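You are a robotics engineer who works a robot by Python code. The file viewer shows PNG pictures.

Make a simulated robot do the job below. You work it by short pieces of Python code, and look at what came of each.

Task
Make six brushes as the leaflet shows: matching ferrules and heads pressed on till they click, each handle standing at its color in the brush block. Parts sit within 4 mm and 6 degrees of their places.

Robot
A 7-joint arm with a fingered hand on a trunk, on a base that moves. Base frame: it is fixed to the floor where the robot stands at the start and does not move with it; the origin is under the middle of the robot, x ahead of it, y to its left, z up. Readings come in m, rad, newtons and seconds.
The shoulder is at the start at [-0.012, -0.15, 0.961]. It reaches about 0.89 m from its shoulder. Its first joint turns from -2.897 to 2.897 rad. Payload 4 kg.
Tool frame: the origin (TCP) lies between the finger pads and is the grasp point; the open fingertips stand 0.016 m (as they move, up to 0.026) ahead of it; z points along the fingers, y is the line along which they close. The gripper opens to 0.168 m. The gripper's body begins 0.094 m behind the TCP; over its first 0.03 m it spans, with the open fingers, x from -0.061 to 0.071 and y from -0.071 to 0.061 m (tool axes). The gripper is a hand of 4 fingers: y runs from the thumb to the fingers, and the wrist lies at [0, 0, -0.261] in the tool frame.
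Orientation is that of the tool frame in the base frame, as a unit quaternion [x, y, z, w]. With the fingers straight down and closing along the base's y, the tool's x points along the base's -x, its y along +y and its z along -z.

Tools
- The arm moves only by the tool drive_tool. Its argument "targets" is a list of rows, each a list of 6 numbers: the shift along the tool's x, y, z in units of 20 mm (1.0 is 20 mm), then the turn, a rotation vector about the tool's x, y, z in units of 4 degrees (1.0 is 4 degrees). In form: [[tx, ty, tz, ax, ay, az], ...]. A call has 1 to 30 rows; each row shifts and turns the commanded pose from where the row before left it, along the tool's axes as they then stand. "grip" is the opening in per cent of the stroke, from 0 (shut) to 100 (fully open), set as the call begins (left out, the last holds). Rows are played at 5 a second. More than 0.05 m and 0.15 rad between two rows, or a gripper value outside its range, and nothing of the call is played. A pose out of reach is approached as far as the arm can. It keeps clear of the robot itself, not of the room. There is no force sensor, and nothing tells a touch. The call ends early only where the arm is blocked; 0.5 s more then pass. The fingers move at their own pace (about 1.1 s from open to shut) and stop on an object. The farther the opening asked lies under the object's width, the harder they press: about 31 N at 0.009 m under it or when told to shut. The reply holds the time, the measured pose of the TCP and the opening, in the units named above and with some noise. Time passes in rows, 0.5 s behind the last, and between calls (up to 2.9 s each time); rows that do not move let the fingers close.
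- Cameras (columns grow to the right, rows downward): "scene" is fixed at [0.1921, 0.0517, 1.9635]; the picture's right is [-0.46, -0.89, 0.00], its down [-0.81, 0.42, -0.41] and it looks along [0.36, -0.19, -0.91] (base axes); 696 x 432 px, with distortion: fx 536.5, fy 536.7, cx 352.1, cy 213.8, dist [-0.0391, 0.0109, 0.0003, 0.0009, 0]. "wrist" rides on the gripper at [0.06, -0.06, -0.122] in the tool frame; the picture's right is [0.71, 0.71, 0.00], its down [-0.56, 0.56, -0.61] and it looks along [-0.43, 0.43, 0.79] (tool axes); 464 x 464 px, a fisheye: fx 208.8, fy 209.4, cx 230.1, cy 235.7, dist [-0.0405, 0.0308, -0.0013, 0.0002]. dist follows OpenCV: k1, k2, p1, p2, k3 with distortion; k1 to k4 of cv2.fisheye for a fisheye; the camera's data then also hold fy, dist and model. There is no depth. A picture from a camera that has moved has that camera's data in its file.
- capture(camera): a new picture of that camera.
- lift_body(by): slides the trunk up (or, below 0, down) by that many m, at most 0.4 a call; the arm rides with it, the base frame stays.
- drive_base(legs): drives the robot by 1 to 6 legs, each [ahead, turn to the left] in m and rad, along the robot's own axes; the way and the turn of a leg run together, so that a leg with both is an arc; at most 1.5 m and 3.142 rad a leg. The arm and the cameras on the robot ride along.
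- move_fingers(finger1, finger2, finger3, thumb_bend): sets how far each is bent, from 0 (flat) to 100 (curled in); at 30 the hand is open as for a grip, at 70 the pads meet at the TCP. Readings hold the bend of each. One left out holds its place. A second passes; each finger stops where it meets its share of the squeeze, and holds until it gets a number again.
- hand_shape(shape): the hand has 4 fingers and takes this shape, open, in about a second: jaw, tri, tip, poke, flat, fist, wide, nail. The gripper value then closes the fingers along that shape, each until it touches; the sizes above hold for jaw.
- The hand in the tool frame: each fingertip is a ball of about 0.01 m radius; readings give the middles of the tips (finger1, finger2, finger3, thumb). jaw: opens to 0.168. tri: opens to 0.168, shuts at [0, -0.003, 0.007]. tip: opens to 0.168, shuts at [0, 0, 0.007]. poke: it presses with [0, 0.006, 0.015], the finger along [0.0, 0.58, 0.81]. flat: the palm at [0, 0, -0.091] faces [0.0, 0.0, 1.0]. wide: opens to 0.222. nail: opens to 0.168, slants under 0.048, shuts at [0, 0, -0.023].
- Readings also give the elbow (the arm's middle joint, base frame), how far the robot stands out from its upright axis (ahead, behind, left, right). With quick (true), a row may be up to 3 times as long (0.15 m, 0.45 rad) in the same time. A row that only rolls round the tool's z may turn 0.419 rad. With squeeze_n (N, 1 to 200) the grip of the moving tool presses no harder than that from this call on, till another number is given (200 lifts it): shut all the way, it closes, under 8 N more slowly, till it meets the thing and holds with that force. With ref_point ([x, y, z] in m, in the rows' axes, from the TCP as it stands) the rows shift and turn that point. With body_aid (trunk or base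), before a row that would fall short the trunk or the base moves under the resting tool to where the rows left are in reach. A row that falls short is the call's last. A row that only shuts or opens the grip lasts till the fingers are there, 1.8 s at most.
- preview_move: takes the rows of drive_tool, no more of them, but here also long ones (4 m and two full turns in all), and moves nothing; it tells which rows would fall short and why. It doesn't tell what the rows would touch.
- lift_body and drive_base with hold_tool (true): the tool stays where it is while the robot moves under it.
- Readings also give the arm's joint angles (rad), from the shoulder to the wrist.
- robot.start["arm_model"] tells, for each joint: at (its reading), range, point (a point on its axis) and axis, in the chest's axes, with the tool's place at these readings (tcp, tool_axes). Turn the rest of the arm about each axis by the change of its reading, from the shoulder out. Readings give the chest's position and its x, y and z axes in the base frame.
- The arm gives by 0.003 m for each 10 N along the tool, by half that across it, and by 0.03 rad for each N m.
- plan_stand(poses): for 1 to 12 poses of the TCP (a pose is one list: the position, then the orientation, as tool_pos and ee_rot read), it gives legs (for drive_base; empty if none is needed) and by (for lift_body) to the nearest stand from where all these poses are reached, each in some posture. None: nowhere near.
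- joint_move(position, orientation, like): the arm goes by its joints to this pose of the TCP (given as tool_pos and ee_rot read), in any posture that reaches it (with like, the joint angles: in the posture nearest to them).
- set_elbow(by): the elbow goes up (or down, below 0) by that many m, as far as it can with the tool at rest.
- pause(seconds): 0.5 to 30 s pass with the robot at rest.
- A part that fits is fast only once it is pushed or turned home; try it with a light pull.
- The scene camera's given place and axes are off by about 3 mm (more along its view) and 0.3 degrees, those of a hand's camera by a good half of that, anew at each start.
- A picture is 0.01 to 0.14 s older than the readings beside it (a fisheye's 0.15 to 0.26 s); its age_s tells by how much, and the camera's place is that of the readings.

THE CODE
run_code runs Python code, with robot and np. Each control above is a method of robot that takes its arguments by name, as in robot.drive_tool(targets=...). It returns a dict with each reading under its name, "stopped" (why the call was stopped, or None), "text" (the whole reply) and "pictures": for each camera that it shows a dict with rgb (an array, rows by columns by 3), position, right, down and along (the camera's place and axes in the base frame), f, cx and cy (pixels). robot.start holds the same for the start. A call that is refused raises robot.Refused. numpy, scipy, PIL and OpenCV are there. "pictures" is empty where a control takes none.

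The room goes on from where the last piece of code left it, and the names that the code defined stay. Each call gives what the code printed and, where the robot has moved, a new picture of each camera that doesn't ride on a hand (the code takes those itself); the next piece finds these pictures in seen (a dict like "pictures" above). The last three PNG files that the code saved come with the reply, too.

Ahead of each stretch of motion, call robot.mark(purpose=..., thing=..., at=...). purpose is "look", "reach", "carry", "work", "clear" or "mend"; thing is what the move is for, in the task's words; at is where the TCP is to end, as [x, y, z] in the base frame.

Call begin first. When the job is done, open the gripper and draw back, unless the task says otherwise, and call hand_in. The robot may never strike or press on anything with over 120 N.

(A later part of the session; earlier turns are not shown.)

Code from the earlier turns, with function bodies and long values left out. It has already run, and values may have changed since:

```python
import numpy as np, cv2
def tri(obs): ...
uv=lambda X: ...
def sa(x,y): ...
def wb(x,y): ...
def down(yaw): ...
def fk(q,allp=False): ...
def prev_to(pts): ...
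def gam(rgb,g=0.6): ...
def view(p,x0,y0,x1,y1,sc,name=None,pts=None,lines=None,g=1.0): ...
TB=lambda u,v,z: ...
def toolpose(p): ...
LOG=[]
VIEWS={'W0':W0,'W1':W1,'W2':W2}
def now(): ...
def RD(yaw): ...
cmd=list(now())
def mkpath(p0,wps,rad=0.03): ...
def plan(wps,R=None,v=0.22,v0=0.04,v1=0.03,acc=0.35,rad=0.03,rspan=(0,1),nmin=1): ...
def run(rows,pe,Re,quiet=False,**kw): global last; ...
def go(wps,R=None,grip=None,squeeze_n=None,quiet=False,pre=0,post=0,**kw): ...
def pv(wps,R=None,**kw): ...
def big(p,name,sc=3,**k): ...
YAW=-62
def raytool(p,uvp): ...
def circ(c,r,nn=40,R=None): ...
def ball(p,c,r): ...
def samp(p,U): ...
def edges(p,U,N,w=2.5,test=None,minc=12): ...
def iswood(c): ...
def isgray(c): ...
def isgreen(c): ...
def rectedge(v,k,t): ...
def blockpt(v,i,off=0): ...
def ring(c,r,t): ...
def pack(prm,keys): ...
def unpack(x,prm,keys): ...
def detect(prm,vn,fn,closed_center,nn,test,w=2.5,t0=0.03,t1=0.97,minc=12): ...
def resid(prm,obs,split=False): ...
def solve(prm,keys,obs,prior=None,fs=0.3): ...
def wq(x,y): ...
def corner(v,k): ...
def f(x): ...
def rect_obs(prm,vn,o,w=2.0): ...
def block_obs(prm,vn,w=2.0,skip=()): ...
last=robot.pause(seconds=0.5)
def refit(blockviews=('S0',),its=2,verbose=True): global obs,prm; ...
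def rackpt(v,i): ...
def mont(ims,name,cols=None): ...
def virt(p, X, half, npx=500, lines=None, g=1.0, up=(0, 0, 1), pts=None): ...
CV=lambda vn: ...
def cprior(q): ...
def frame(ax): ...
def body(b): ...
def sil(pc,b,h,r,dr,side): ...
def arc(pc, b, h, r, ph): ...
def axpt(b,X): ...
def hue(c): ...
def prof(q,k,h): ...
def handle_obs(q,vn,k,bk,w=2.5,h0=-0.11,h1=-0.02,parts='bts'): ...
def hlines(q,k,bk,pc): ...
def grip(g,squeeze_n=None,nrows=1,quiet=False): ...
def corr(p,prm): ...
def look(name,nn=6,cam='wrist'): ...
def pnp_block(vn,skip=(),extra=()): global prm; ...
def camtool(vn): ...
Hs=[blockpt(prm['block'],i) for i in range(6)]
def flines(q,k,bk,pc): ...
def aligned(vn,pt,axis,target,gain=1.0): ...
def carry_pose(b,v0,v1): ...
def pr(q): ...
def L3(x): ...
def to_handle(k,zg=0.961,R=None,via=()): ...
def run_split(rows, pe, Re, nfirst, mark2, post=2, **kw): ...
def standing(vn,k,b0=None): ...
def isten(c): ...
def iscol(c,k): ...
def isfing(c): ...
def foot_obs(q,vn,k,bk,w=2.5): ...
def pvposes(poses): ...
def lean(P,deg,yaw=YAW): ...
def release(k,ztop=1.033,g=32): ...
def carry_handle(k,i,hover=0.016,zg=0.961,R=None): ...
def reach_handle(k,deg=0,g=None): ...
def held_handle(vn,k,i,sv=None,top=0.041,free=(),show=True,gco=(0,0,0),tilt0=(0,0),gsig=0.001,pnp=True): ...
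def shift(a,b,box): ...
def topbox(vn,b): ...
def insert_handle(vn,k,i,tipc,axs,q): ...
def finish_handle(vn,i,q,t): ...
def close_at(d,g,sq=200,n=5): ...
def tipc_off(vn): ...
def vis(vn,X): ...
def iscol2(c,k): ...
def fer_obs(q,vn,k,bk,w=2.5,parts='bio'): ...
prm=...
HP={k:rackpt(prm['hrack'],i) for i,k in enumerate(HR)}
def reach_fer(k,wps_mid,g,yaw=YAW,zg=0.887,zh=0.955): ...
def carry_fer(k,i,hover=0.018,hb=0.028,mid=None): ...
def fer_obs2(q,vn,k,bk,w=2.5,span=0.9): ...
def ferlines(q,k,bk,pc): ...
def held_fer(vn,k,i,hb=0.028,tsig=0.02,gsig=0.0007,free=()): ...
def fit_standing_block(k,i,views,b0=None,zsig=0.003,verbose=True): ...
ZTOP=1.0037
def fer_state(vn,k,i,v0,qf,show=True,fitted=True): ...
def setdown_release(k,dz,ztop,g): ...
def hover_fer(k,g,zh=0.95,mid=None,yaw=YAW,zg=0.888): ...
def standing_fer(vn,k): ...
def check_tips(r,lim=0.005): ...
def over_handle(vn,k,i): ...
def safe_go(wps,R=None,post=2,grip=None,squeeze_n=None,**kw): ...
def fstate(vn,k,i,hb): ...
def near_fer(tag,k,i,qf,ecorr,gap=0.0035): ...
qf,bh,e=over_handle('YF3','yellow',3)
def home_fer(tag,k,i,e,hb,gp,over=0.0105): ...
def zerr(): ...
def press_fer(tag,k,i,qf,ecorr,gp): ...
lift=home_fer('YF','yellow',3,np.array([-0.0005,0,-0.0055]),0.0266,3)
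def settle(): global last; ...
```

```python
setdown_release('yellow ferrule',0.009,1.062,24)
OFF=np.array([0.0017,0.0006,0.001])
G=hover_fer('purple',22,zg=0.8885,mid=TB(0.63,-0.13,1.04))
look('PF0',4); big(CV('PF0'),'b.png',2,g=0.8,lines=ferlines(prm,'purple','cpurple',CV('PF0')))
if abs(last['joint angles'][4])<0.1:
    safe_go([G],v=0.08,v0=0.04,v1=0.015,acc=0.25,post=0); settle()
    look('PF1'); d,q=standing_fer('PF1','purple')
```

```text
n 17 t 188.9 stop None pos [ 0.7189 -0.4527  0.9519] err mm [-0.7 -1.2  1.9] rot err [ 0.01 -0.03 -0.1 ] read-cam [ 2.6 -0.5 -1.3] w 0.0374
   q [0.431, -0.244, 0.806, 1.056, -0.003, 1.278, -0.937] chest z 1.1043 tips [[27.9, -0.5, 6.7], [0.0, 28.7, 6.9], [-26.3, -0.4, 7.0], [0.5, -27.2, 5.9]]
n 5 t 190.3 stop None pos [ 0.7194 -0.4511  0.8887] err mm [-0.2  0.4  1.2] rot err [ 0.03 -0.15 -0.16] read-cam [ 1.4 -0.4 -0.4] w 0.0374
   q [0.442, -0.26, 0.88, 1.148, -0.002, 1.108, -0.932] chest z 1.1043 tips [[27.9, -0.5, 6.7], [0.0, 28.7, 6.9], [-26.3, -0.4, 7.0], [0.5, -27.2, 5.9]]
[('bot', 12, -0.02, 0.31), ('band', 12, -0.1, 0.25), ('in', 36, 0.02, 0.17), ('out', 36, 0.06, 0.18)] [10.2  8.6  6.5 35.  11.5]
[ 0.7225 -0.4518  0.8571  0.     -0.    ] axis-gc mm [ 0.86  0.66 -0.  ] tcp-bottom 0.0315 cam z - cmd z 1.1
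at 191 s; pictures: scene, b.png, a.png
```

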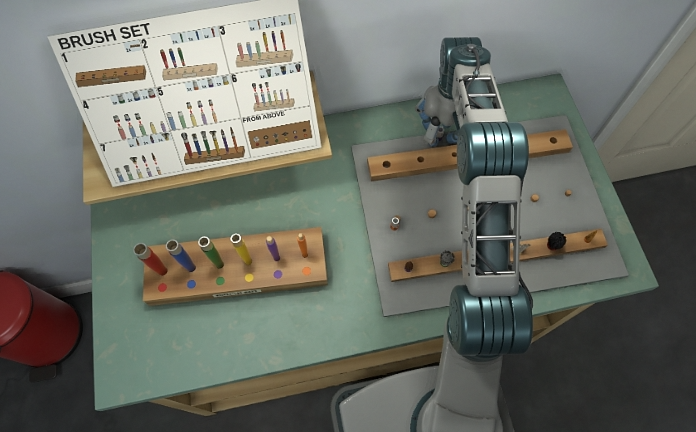

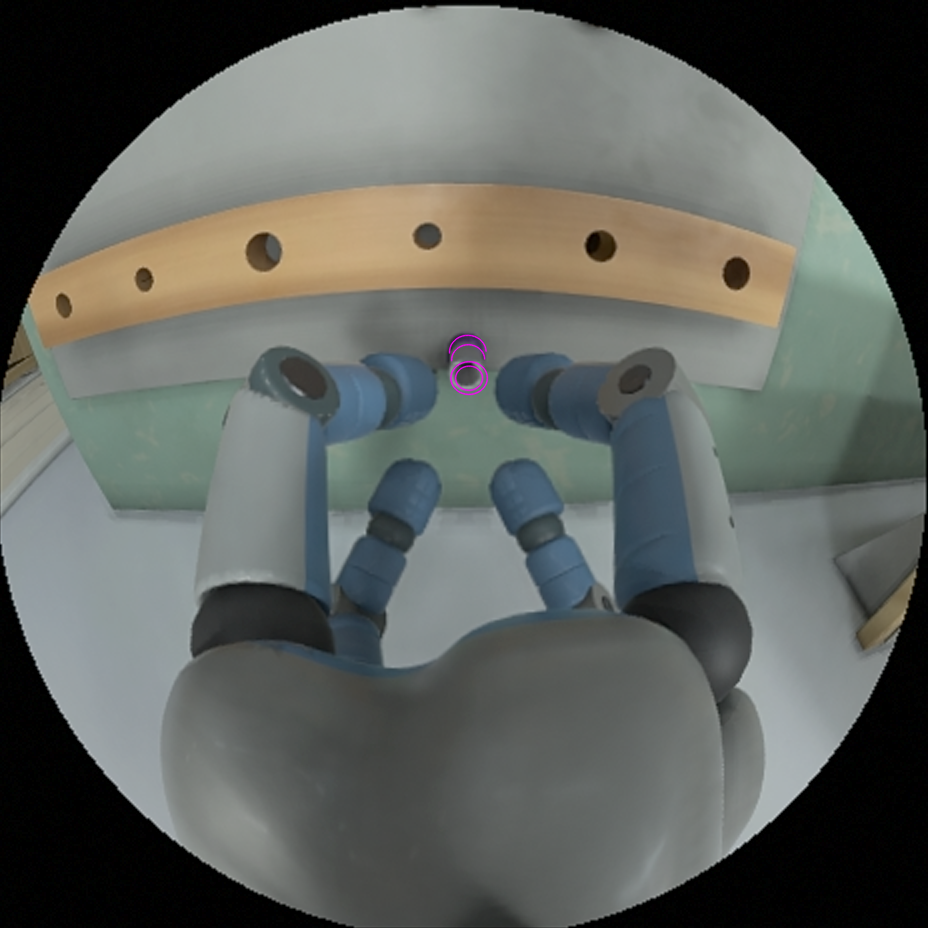

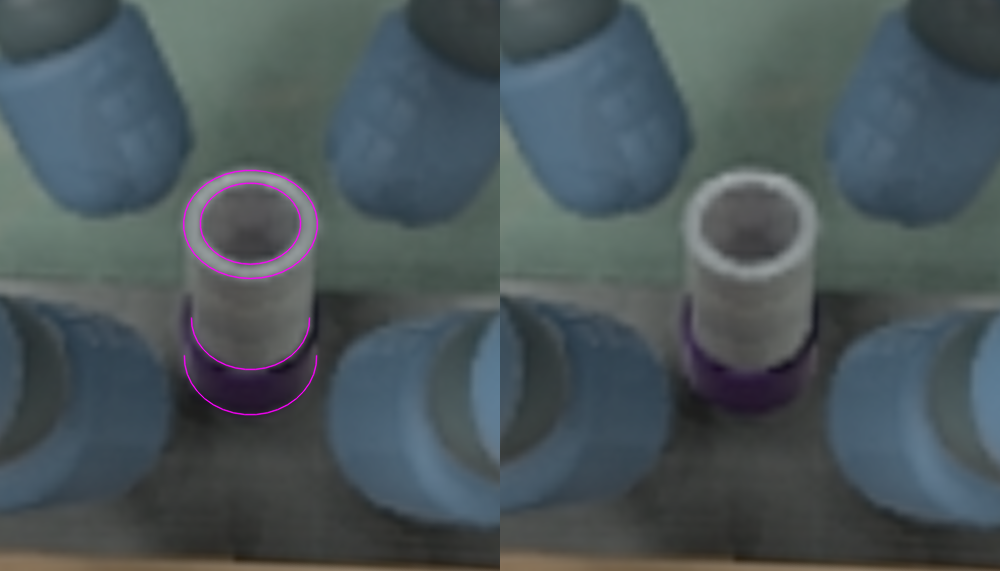

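```python
check_tips(close_at(np.array([0.0003,0.0004]),4.9))
OFF=np.array([0.0025,0.0,0.001])
def carry_fer(k,i,hover=0.018,hb=0.028,mid=None):
    p=cmd[0]; G=np.r_[Hs[i][:2],ZTOP+hover+hb]-OFF-[0,0.001,0]
    robot.mark(purpose='carry',thing=k+' ferrule',at=L3(G-[0,0,hover+0.013]))
    dirv=(G-p)*[1,1,0]; L=np.linalg.norm(dirv); dirv/=L
    m=np.r_[(p+dirv*min(0.2,L*0.45))[:2],1.065] if mid is None else mid
    wps=[p+[0,0,0.085],m,G+[0,0,0.026],G]
    safe_go(wps,RD(YAW),rad=[0.04,0.08,0.018],acc=0.25,v0=0.03,v=0.22,v1=0.015,post=0); settle()
carry_fer('purple',4,hover=0.010,hb=0.027,mid=TB(0.61,-0.11,1.06))
qf,bh,e=over_handle('PF3','purple',4)
```

```text
n 5 t 192.6 stop None pos [ 0.7195 -0.4516  0.8886] err mm [-0.3 -0.5  1.1] rot err [ 0.01 -0.17 -0.17] read-cam [ 1.5 -0.3 -0.3] w 0.0147
   q [0.442, -0.26, 0.88, 1.148, -0.002, 1.108, -0.934] chest z 1.1043 tips [[14.5, 0.9, 6.5], [0.2, 14.7, 6.3], [-14.0, -0.2, 6.6], [-0.3, -14.5, 5.4]]
bend [68.0, 68.0, 68.0, 66.0]
n 18 t 196.6 stop None pos [0.602  0.0196 1.0414] err mm [ 0.7 -0.9  1.7] rot err [-0.13  0.17 -0.12] read-cam [-0.1 -0.6 -0.6] w 0.0147
   q [-0.117, -0.684, 0.084, 1.82, 0.003, 1.239, 0.042] chest z 1.103 tips [[14.5, 0.9, 6.5], [0.2, 14.7, 6.3], [-14.0, -0.2, 6.6], [-0.3, -14.5, 5.4]]
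pnp PF3 dt mm [-1.05  1.8  -1.59] dr deg [-0.08 -0.07  0.06] n 8 mad 0.149
[('bot', 7, 0.18, 0.25), ('in', 36, 0.04, 0.17), ('out', 35, 0.04, 0.28)] [10.1  8.6  6.4 34.8 11.6]
ferrule tilt [0.59 0.26] sd [0.25 0.34] tcp-bottom 28.9 axis-gc [ 0.56  0.64 -0.01] true-cmd [-0.2   0.47  0.63]
purple top-hole mm [  0.42  -0.32 111.14] z 1.0037 tilt [ 0.5  -0.06] sd [0.1  0.08 0.12] [('PF3', 'body', 40), ('PF3', 'body', 40), ('PF3', 'sh', 12)]
bottom - seen top mm [-0.62 -0.38  7.69]  - mapped top [-0.4  -0.7   7.68]
at 197 s; pictures: scene, a.png
```

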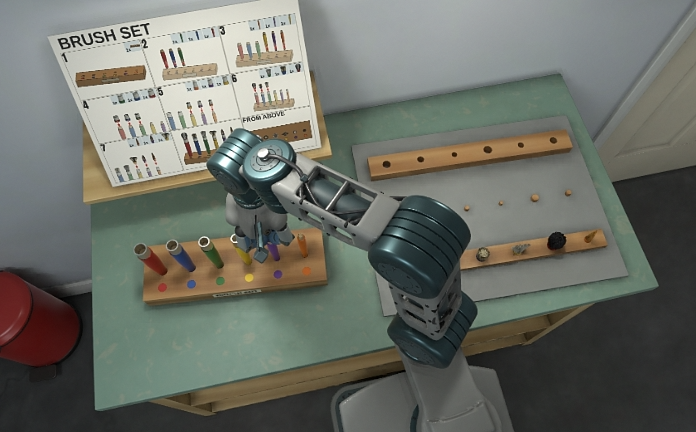

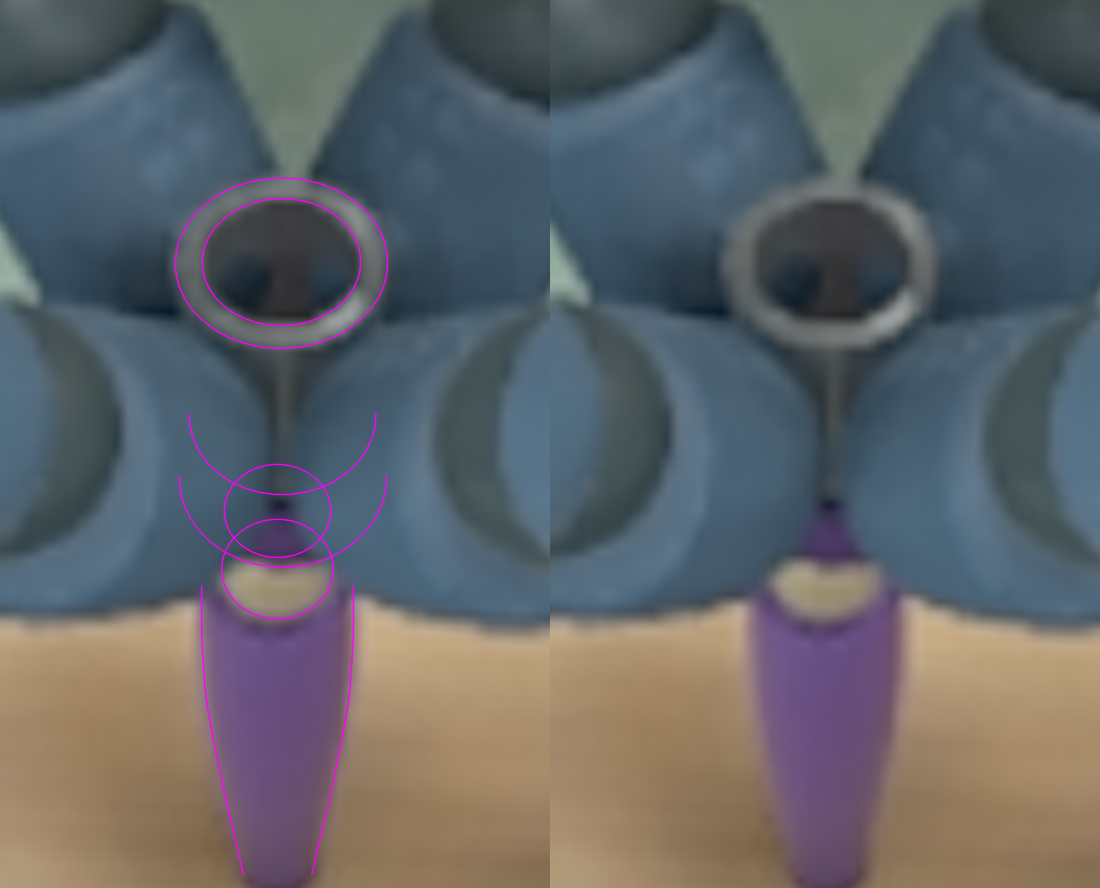

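```python
def home_fer(tag,k,i,e,hb,gp,over=0.0105):
    robot.mark(purpose='work',thing=k+' ferrule',at=L3(cmd[0]-[0,0,e[2]+0.0133]))
    go([cmd[0]+np.r_[-e[:2]*0.5,-(e[2]+0.0133)-over]],v=0.025,v0=0.01,v1=0.01,grip=gp,post=0)
    e7,tc7,q=fstate(tag+'7',k,i,hb-0.001); print('zerr',zerr())
    go([cmd[0]+[0,0,over+0.0075]],v=0.04,v0=0.03,v1=0.015,post=0); settle()
    e8,tc8,q=fstate(tag+'8',k,i,hb-0.001)
    mont([virt(CV(v),Hs[i]+[0,0,0.09],(0.025,0.045),500,None,0.7) for v in (tag+'5',tag+'7',tag+'8')],'a.png')
    return e8[2]-e7[2]
def press_fer(tag,k,i,qf,ecorr,gp):
    hb=camtool(tag+'3')[0][2]-qf['bx'][2]
    p=cmd[0]-np.r_[ecorr[:2],0]; ez=qf['bx'][2]-ZTOP
    go([p-[0,0,min(0.003,ez*0.25)],p-[0,0,ez+0.0065]],v=0.02,v0=0.012,v1=0.012,rad=0.001,post=0); settle()
    e,tc,q=fstate(tag+'5',k,i,hb); print('zerr',zerr())
    if e[2]>-0.0038:
        print('CHECK'); mont([virt(CV(v),Hs[i]+[0,0,0.11],(0.028,0.042),500,None,0.7) for v in (tag+'3',tag+'5')],'a.png'); return False
    return home_fer(tag,k,i,e,hb,gp)
lift=press_fer('PF','purple',4,qf,np.array([-0.0003,-0.0004]),2); print(lift)
```

```text
n 4 t 198.2 stop None pos [0.6028 0.0207 1.0254] err mm [ 1.1 -0.1 -0.2] rot err [-0.03 -0.03 -0.06] read-cam [ 0.1 -0.3 -0.2] w 0.0147
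   q [-0.113, -0.688, 0.101, 1.85, 0.002, 1.189, 0.045] chest z 1.103 tips [[14.5, 0.9, 6.5], [0.2, 14.7, 6.3], [-14.0, -0.2, 6.6], [-0.3, -14.5, 5.4]]
pnp PF5 dt mm [-1.9   2.41 -0.17] dr deg [-0.23 -0.29 -0.03] n 8 mad 0.141
[('in', 36, 0.01, 0.15), ('out', 34, 0.07, 0.26)] [10.1  8.6  6.4 34.8 11.6]
ferrule tilt [0.38 0.29] sd [0.31 0.32] tcp-bottom 28.9 axis-gc [ 0.45  0.55 -0.01] true-cmd [-0.27  1.65 -0.05]
  >> bottom-top [-0.17  0.76 -7.12]
zerr -0.00024052337569147042
n 4 t 199.9 stop None pos [0.6025 0.0208 1.0172] err mm [0.8 0.3 8.4] rot err [ 0.23 -0.38 -0.15] read-cam [ 0.9 -1.2 -1.5] w 0.0156
   q [-0.11, -0.693, 0.108, 1.876, 0.003, 1.147, 0.045] chest z 1.1027 tips [[14.3, -0.1, 4.6], [0.2, 14.7, 6.3], [-13.3, -0.3, 5.5], [-0.3, -14.5, 5.4]]
pnp PF7 dt mm [-1.1   1.92 -1.06] dr deg [-0.19 -0.19  0.09] n 8 mad 0.134
[('in', 36, -0.01, 0.16), ('out', 34, 0.0, 0.3)] [10.1  8.7  6.4 34.8 11.6]
ferrule tilt [-0.33  0.32] sd [0.29 0.29] tcp-bottom 27.6 axis-gc [ 0.26  0.32 -0.  ] true-cmd [0.12 1.92 7.7 ]
  >> bottom-top [  0.34   0.61 -14.8 ]
zerr 0.0076393938457606225
n 3 t 201.0 stop None pos [0.6021 0.0198 1.0259] err mm [ 0.4 -0.6 -0.9] rot err [ 0.15 -0.06 -0.12] read-cam [ 1.6 -0.9  1.3] w 0.0157
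   q [-0.113, -0.686, 0.096, 1.854, 0.002, 1.189, 0.044] chest z 1.1028 tips [[14.3, -0.1, 4.6], [0.2, 14.7, 6.3], [-13.3, -0.3, 5.5], [-0.3, -14.5, 5.4]]
pnp PF8 dt mm [-0.88  2.62  0.43] dr deg [-0.33 -0.22  0.  ] n 8 mad 0.118
[('in', 36, 0.02, 0.15), ('out', 34, 0.02, 0.25)] [10.1  8.6  6.4 34.8 11.6]
ferrule tilt [-0.02  0.45] sd [0.29 0.3 ] tcp-bottom 28.3 axis-gc [ 0.34  0.42 -0.  ] true-cmd [-0.02  1.27 -0.05]
  >> bottom-top [ 0.14 -0.01 -5.17]
0.009633436109261262
at 202 s; pictures: scene, a.png
```

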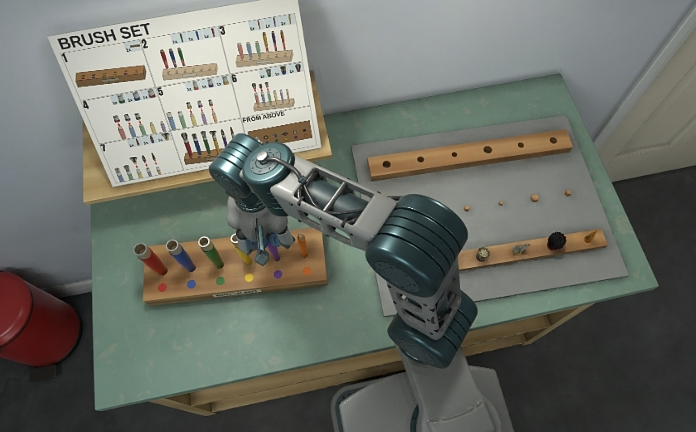

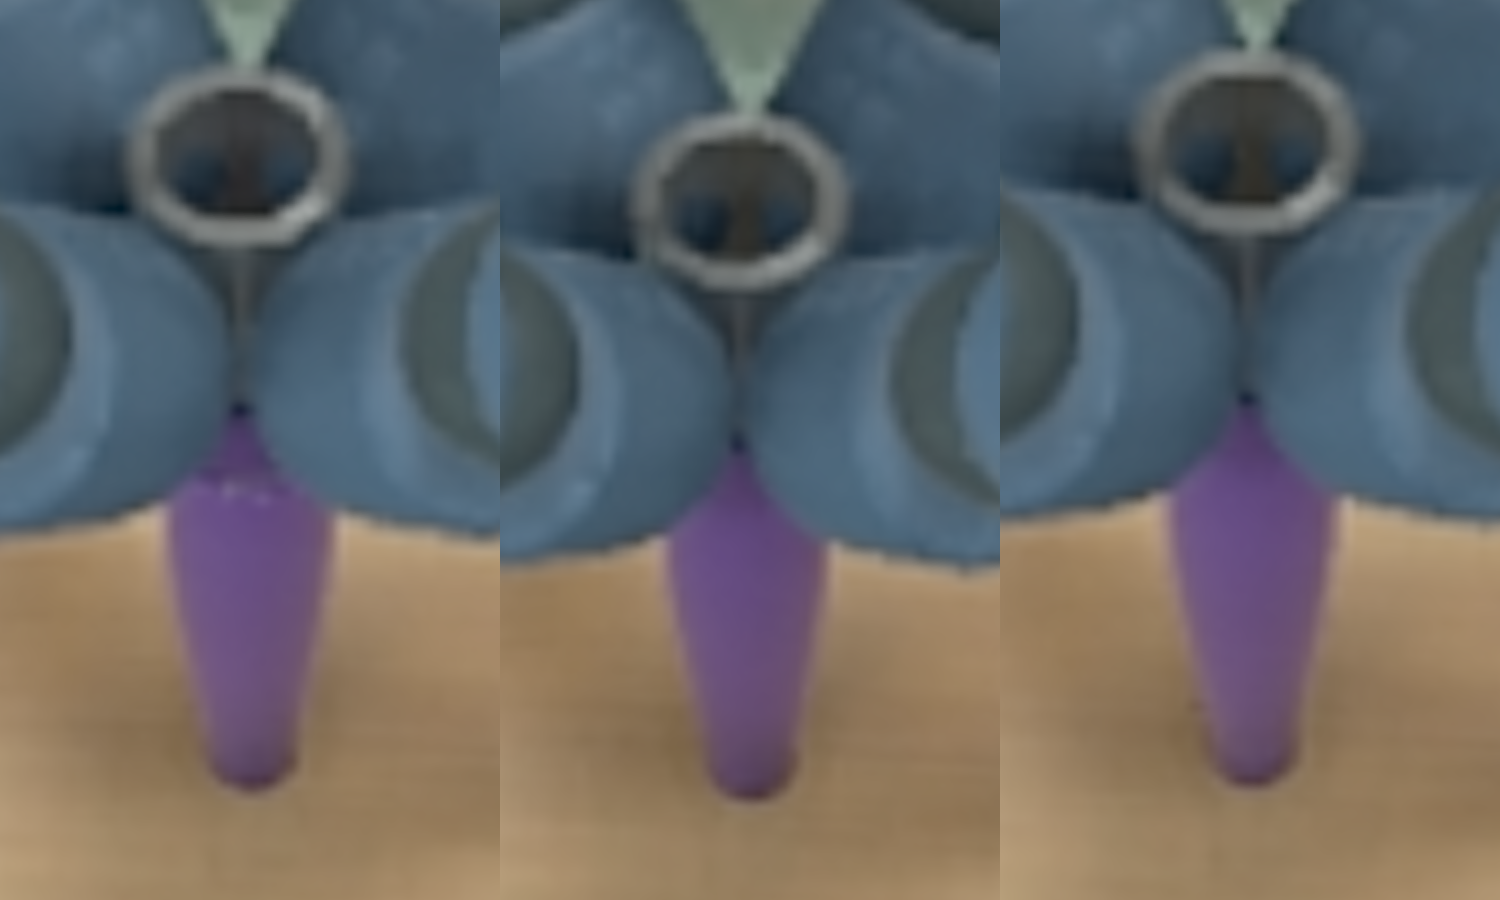

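```python
# peg next to the orange ferrule, seen from the side in RF1
pc=CV('RF1'); c=prm['corange'][:3]
Xp,e_=tri([(CV('W5'),[1160/3-.5,294/3-.5]),(CV('W4d'),[95+1492/5.5-.5,30+782/5.5-.5-0.9])]); print('peg top',Xp,e_,Xp-c)
mont([virt(CV(v),c+[0.008,0,0.015],(0.03,0.03),500,[circ(Xp,0.007)]+ferlines(prm,'orange','corange',CV(v)),0.8) for v in ('RF1','W5','B1')],'b.png')
setdown_release('purple ferrule',0.0095,1.063,22)
OFF=np.array([0.0017,0.0006,0.001])
G=hover_fer('orange',21,zg=0.8895,mid=np.array([0.575,-0.13,1.06]))
settle(); look('OF0',6); big(CV('OF0'),'a.png',2,g=0.8,lines=ferlines(prm,'orange','corange',CV('OF0'))+[circ(Xp,0.007)])
```

```text
peg top [ 0.5764 -0.2575  0.8653] [array([0.45, 0.16]), array([-0.35, -0.16])] [ 0.011  -0.0149  0.0083]
n 10 t 206.1 stop None pos [ 0.5638 -0.2444  0.9504] err mm [ 0.1 -1.2  0.4] rot err [ 0.12  0.03 -0.08] read-cam [ 1.6 -0.3  0.3] w 0.0359
   q [0.421, -0.648, 0.042, 2.213, 0.0, 0.885, -0.527] chest z 1.1031 tips [[27.0, -0.8, 6.7], [-0.1, 28.2, 6.2], [-26.3, -0.1, 5.9], [-0.6, -27.1, 6.1]]
at 207 s; pictures: scene, b.png, a.png
```

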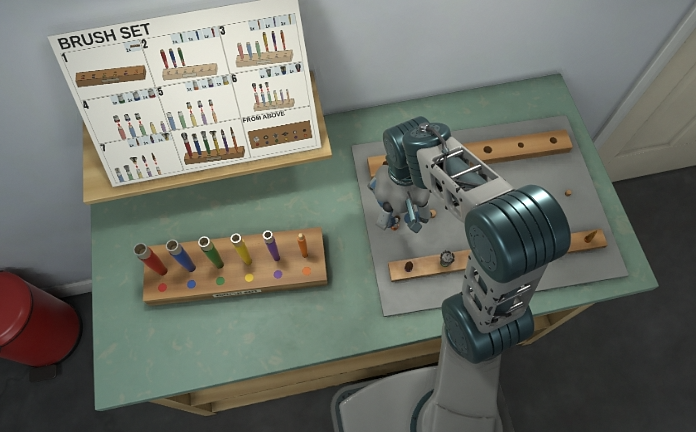

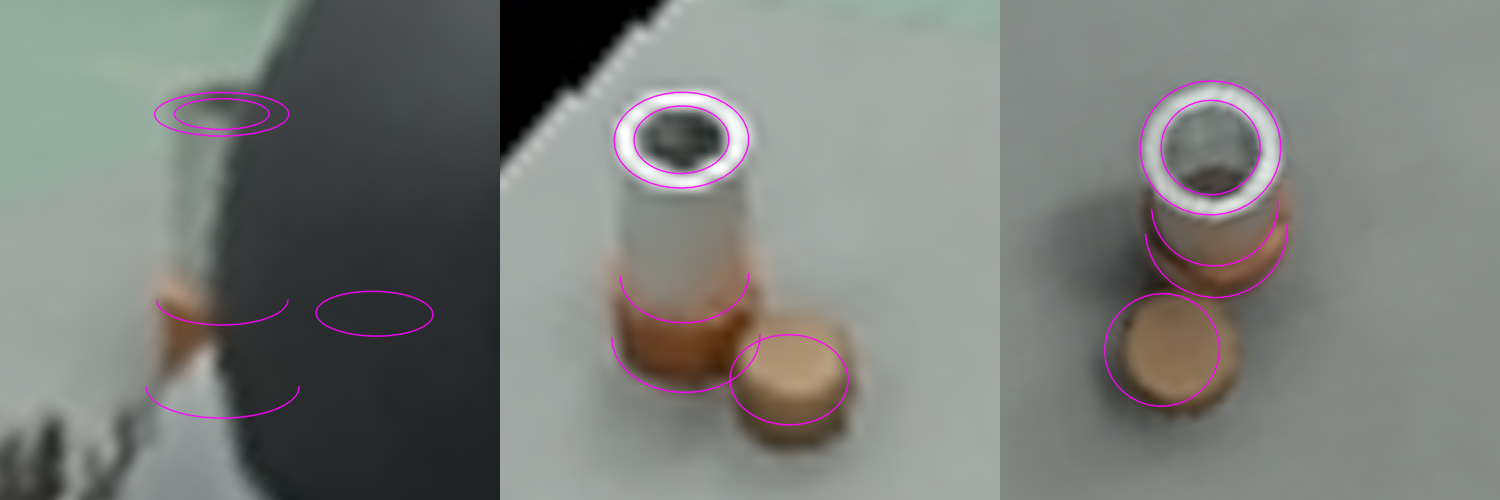

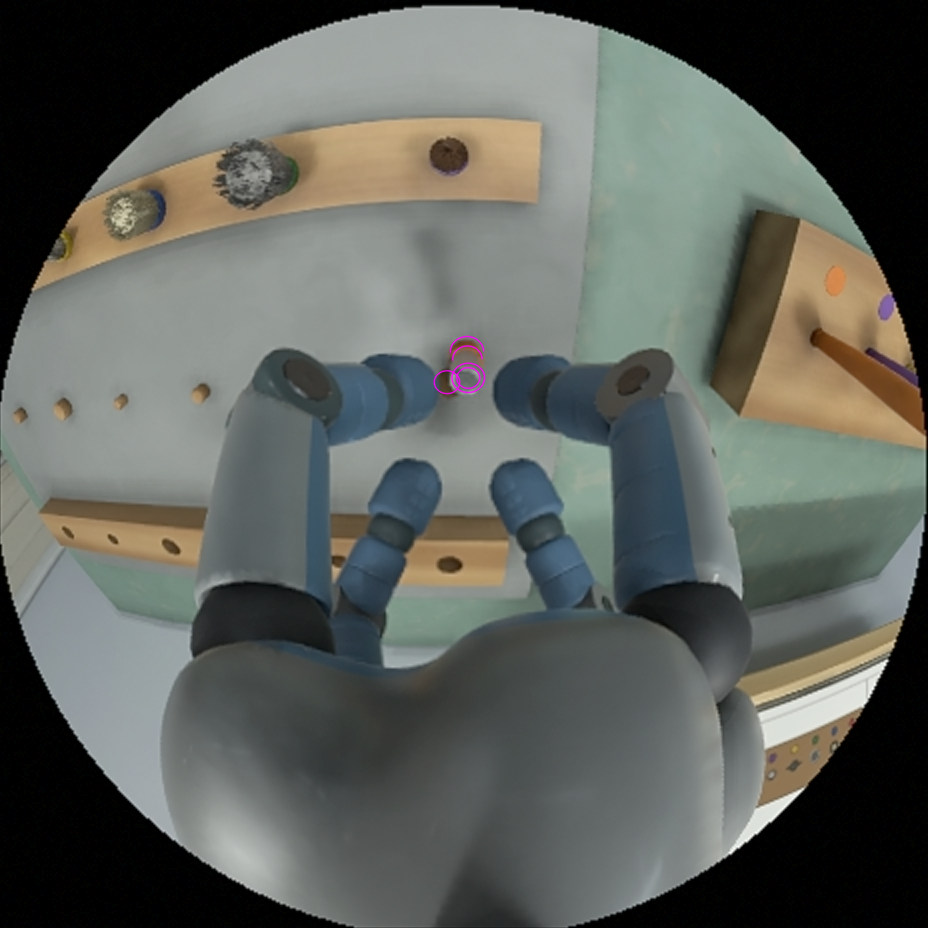

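```python
safe_go([G],v=0.08,v0=0.04,v1=0.015,acc=0.25,post=0); settle()
look('OF1'); d,q=standing_fer('OF1','orange')
```

```text
n 5 t 208.0 stop None pos [ 0.5648 -0.2432  0.89  ] err mm [ 1.1 -0.1  1.5] rot err [ 0.07 -0.01 -0.12] read-cam [-0.6 -0.3 -1.2] w 0.0359
   q [0.414, -0.642, 0.197, 2.281, 0.0, 0.661, -0.527] chest z 1.1031 tips [[27.0, -0.8, 6.7], [-0.1, 28.2, 6.2], [-26.3, -0.1, 5.9], [-0.6, -27.1, 6.1]]
[('bot', 14, -0.0, 0.37), ('band', 10, -0.07, 0.17), ('in', 33, 0.01, 0.22), ('out', 32, 0.03, 0.35)] [ 9.1  7.7  5.4 34.9 11.5]
[ 0.5679 -0.2443  0.857   0.      0.    ] axis-gc mm [ 1.04 -0.18 -0.  ] tcp-bottom 0.0328 cam z - cmd z 1.4
at 209 s; pictures: scene, a.png
```

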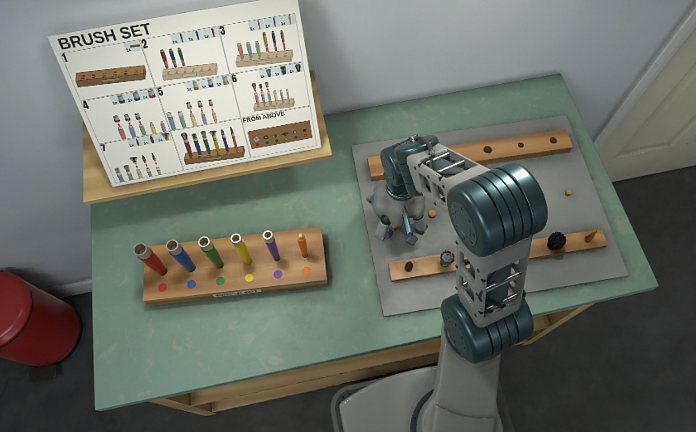

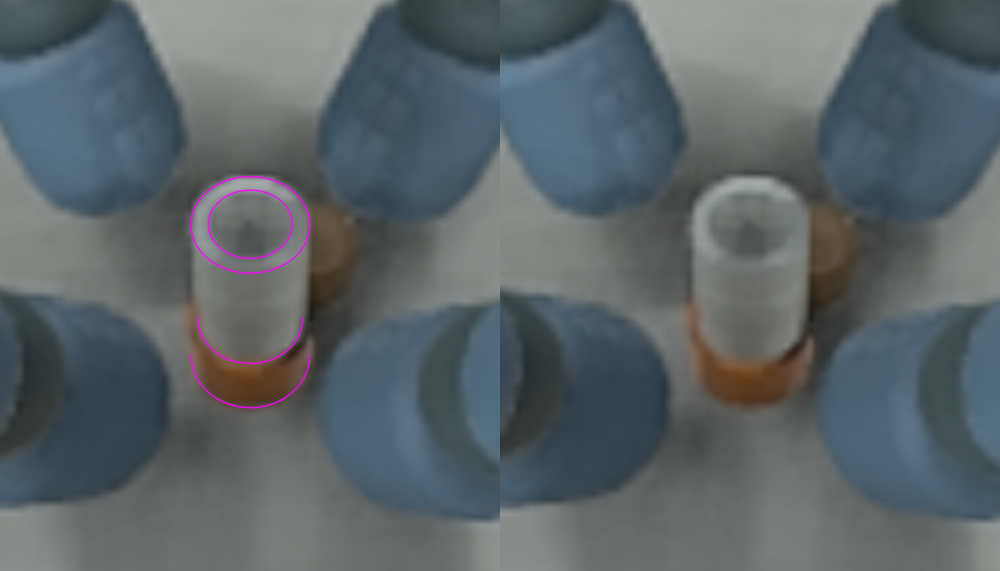

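```python
check_tips(close_at(np.array([0.0003,-0.0003]),3.6))
OFF=np.array([0.0025,0.0,0.001])
carry_fer('orange',5,hover=0.010,hb=0.030)
qf,bh,e=over_handle('OF3','orange',5)
```

```text
n 5 t 210.3 stop None pos [ 0.5648 -0.2432  0.8899] err mm [0.8 0.2 1.4] rot err [ 0.07 -0.01 -0.13] read-cam [-0.6 -0.4 -1.2] w 0.0129
   q [0.414, -0.642, 0.197, 2.281, 0.0, 0.661, -0.527] chest z 1.1031 tips [[13.4, 0.0, 5.8], [-0.4, 14.3, 6.0], [-13.0, -0.2, 5.1], [-0.5, -12.6, 4.9]]
bend [69.0, 68.0, 69.0, 67.0]
n 12 t 213.1 stop None pos [ 0.5808 -0.0343  1.042 ] err mm [ 0.2  1.6 -0.7] rot err [ 0.01  0.09 -0.06] read-cam [ 0.2 -1.8  0.2] w 0.0128
   q [-0.021, -0.695, -0.045, 1.963, 0.003, 1.223, -0.042] chest z 1.1031 tips [[13.4, 0.0, 5.8], [-0.4, 14.3, 6.0], [-13.0, -0.2, 5.1], [-0.5, -12.6, 4.9]]
pnp OF3 dt mm [-0.83  0.46 -0.01] dr deg [-0.16 -0.07 -0.02] n 8 mad 0.11
[('bot', 7, 0.05, 0.08), ('in', 36, 0.0, 0.15), ('out', 35, 0.05, 0.23)] [ 9.1  7.5  5.4 34.8 11.6]
ferrule tilt [0.75 0.35] sd [0.21 0.29] tcp-bottom 29.0 axis-gc [ 0.44  0.35 -0.01] true-cmd [-0.48  1.53 -0.33]
orange top-hole mm [ -0.24   0.11 111.14] z 1.0037 tilt [-0.29  0.13] sd [0.11 0.08 0.12] [('OF3', 'body', 37), ('OF3', 'body', 40), ('OF3', 'sh', 10)]
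bottom - seen top mm [0.05 0.14 9.65]  - mapped top [-0.38  0.25  9.65]
at 214 s; pictures: scene, a.png
```

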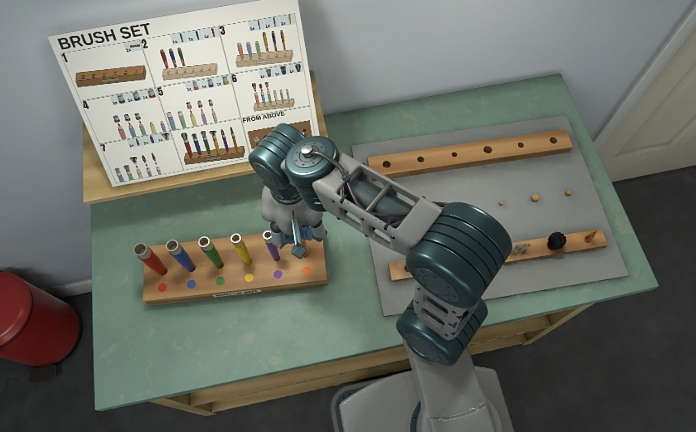

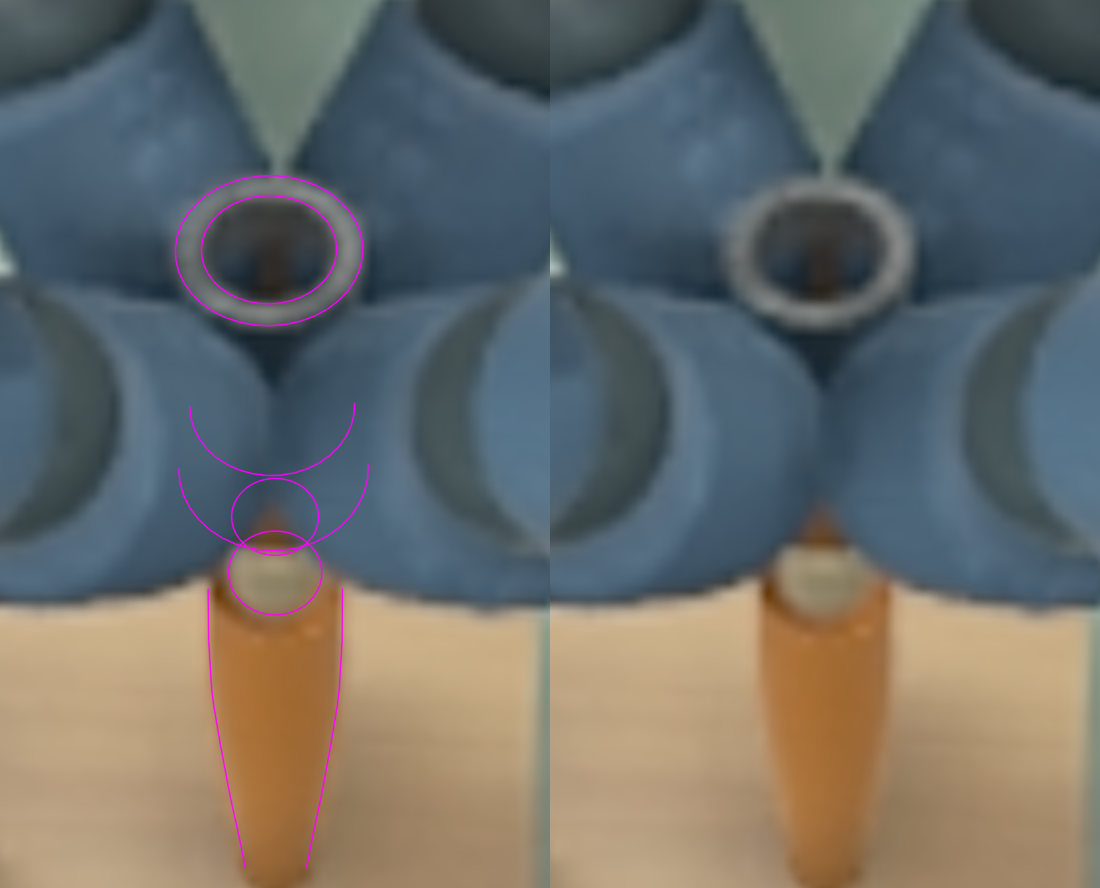

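```python
lift=press_fer('OF','orange',5,qf,np.array([0.0,0.0002]),1.2); print(lift)
```

```text
n 5 t 214.9 stop None pos [ 0.5789 -0.0372  1.027 ] err mm [-1.7 -1.2  0.4] rot err [-0.06  0.04 -0.07] read-cam [ 2.8 -0.9 -0.8] w 0.0128
   q [-0.016, -0.698, -0.03, 2.004, 0.002, 1.168, -0.044] chest z 1.1031 tips [[13.4, 0.0, 5.8], [-0.4, 14.3, 6.0], [-13.0, -0.2, 5.1], [-0.5, -12.6, 4.9]]
pnp OF5 dt mm [ 0.3   1.57 -1.17] dr deg [-0.11 -0.22 -0.03] n 9 mad 0.106
[('in', 36, 0.01, 0.14), ('out', 35, 0.04, 0.21)] [ 9.1  7.5  5.4 34.8 11.6]
ferrule tilt [0.67 0.34] sd [0.31 0.31] tcp-bottom 29.0 axis-gc [ 0.41  0.35 -0.01] true-cmd [-0.94  0.13 -0.15]
  >> bottom-top [-0.82 -1.35 -6.33]
zerr 3.483799528103404e-05
n 4 t 216.6 stop None pos [ 0.5818 -0.0361  1.0179] err mm [ 0.8 -0.7  8.8] rot err [ 0.19 -0.57 -0.02] read-cam [1.5 0.4 0.6] w 0.0127
   q [-0.016, -0.702, -0.017, 2.026, 0.002, 1.122, -0.04] chest z 1.1041 tips [[12.9, -0.6, 5.3], [-0.4, 14.3, 6.0], [-13.0, -0.2, 5.1], [-0.5, -12.6, 4.9]]
pnp OF7 dt mm [-0.13  2.5  -0.7 ] dr deg [-0.13  0.1  -0.05] n 9 mad 0.081
[('bot', 5, -0.02, 0.39), ('in', 36, 0.03, 0.13), ('out', 34, 0.03, 0.19)] [ 9.2  7.6  5.4 34.8 11.6]
ferrule tilt [ 0.38 -0.17] sd [0.21 0.28] tcp-bottom 28.1 axis-gc [ 0.26  0.37 -0.  ] true-cmd [0.48 1.41 8.06]
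  >> bottom-top [  1.1    0.7  -14.61]
zerr 0.009133522088234036
n 3 t 217.6 stop None pos [ 0.5812 -0.0364  1.027 ] err mm [ 0.2 -1.  -0.1] rot err [ 0.12 -0.05 -0.1 ] read-cam [-0.2  0.5  0.7] w 0.0127
   q [-0.019, -0.695, -0.03, 2.0, 0.002, 1.168, -0.042] chest z 1.1025 tips [[12.9, -0.6, 5.3], [-0.4, 14.3, 6.0], [-13.0, -0.2, 5.1], [-0.5, -12.6, 4.9]]
pnp OF8 dt mm [-0.41  2.09 -0.58] dr deg [-0.27 -0.11 -0.01] n 9 mad 0.137
[('bot', 5, 0.09, 0.24), ('in', 36, -0.01, 0.17), ('out', 36, 0.03, 0.19)] [ 9.1  7.5  5.5 34.8 11.6]
ferrule tilt [0.09 0.3 ] sd [0.22 0.28] tcp-bottom 29.1 axis-gc [ 0.48  0.32 -0.  ] true-cmd [ 0.01  0.68 -0.38]
  >> bottom-top [ 0.92 -0.29 -6.05]
0.008556640835545193
at 218 s; pictures: scene, a.png
```

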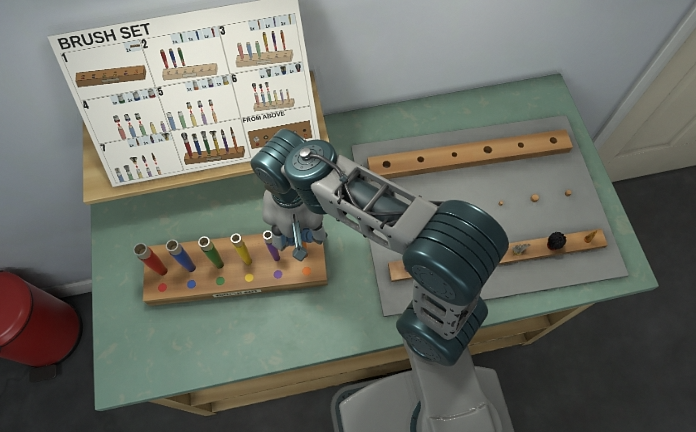

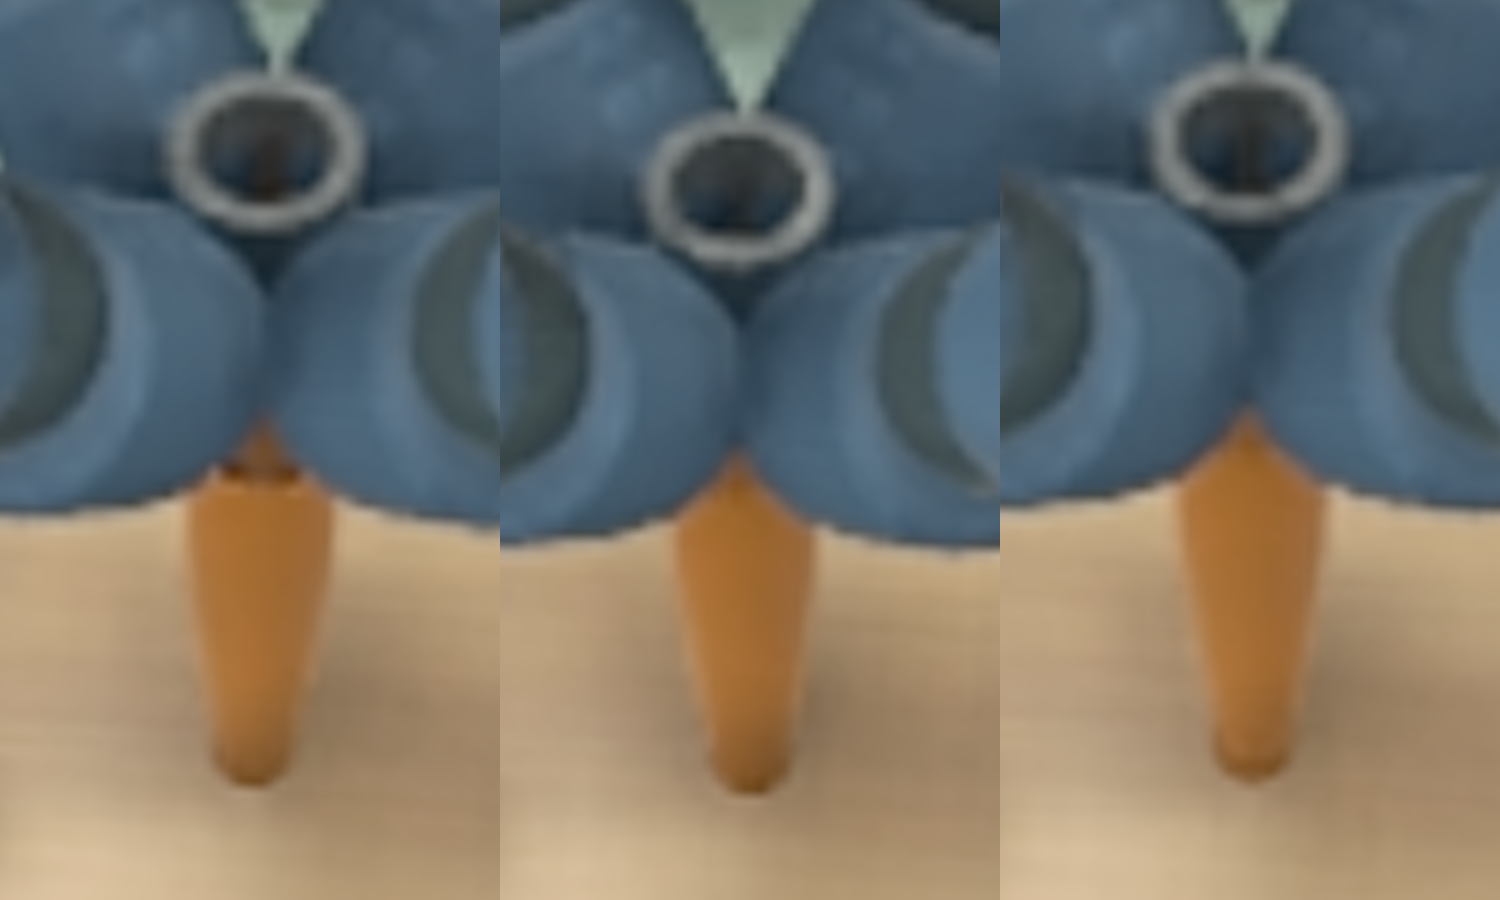

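```python
def gridview(vn,c,half=(0.028,0.036),npx=380,zc=0.025):
    pc=CV(vn); d=c-pc['position']; side=np.cross(d,[0,0,1]); side/=np.linalg.norm(side)
    pts=[c+[0,0,z]+side*s_ for z in np.arange(0,0.051,0.01) for s_ in (-0.02,-0.01,0,0.01,0.02)]
    im=virt(pc,c+[0,0,zc],half,npx,None,0.65,pts=np.array(pts))
    cv2.putText(im,'%s el %d'%(vn,np.degrees(np.arctan2(-d[2]-zc,np.hypot(d[0],d[1])))),(3,15),0,0.5,(255,0,0),1); return im
sel=[('red','BF0'),('red','BF1'),('red','GF1'),('blue','GF1'),('blue','OF1'),('green','RF1'),('green','OF1'),('yellow','BF1'),('yellow','YF1'),('yellow','RF1'),('purple','RF1'),('orange','BF1'),('orange','RF1'),('orange','GF1'),('blue','YF1')]
mont([gridview(v,HP[k]) for k,v in sel],'a.png',5)
view(CV('RF3'),30,290,100,350,14,'b.png');
```

```text
at 218 s; pictures: a.png, b.png
```

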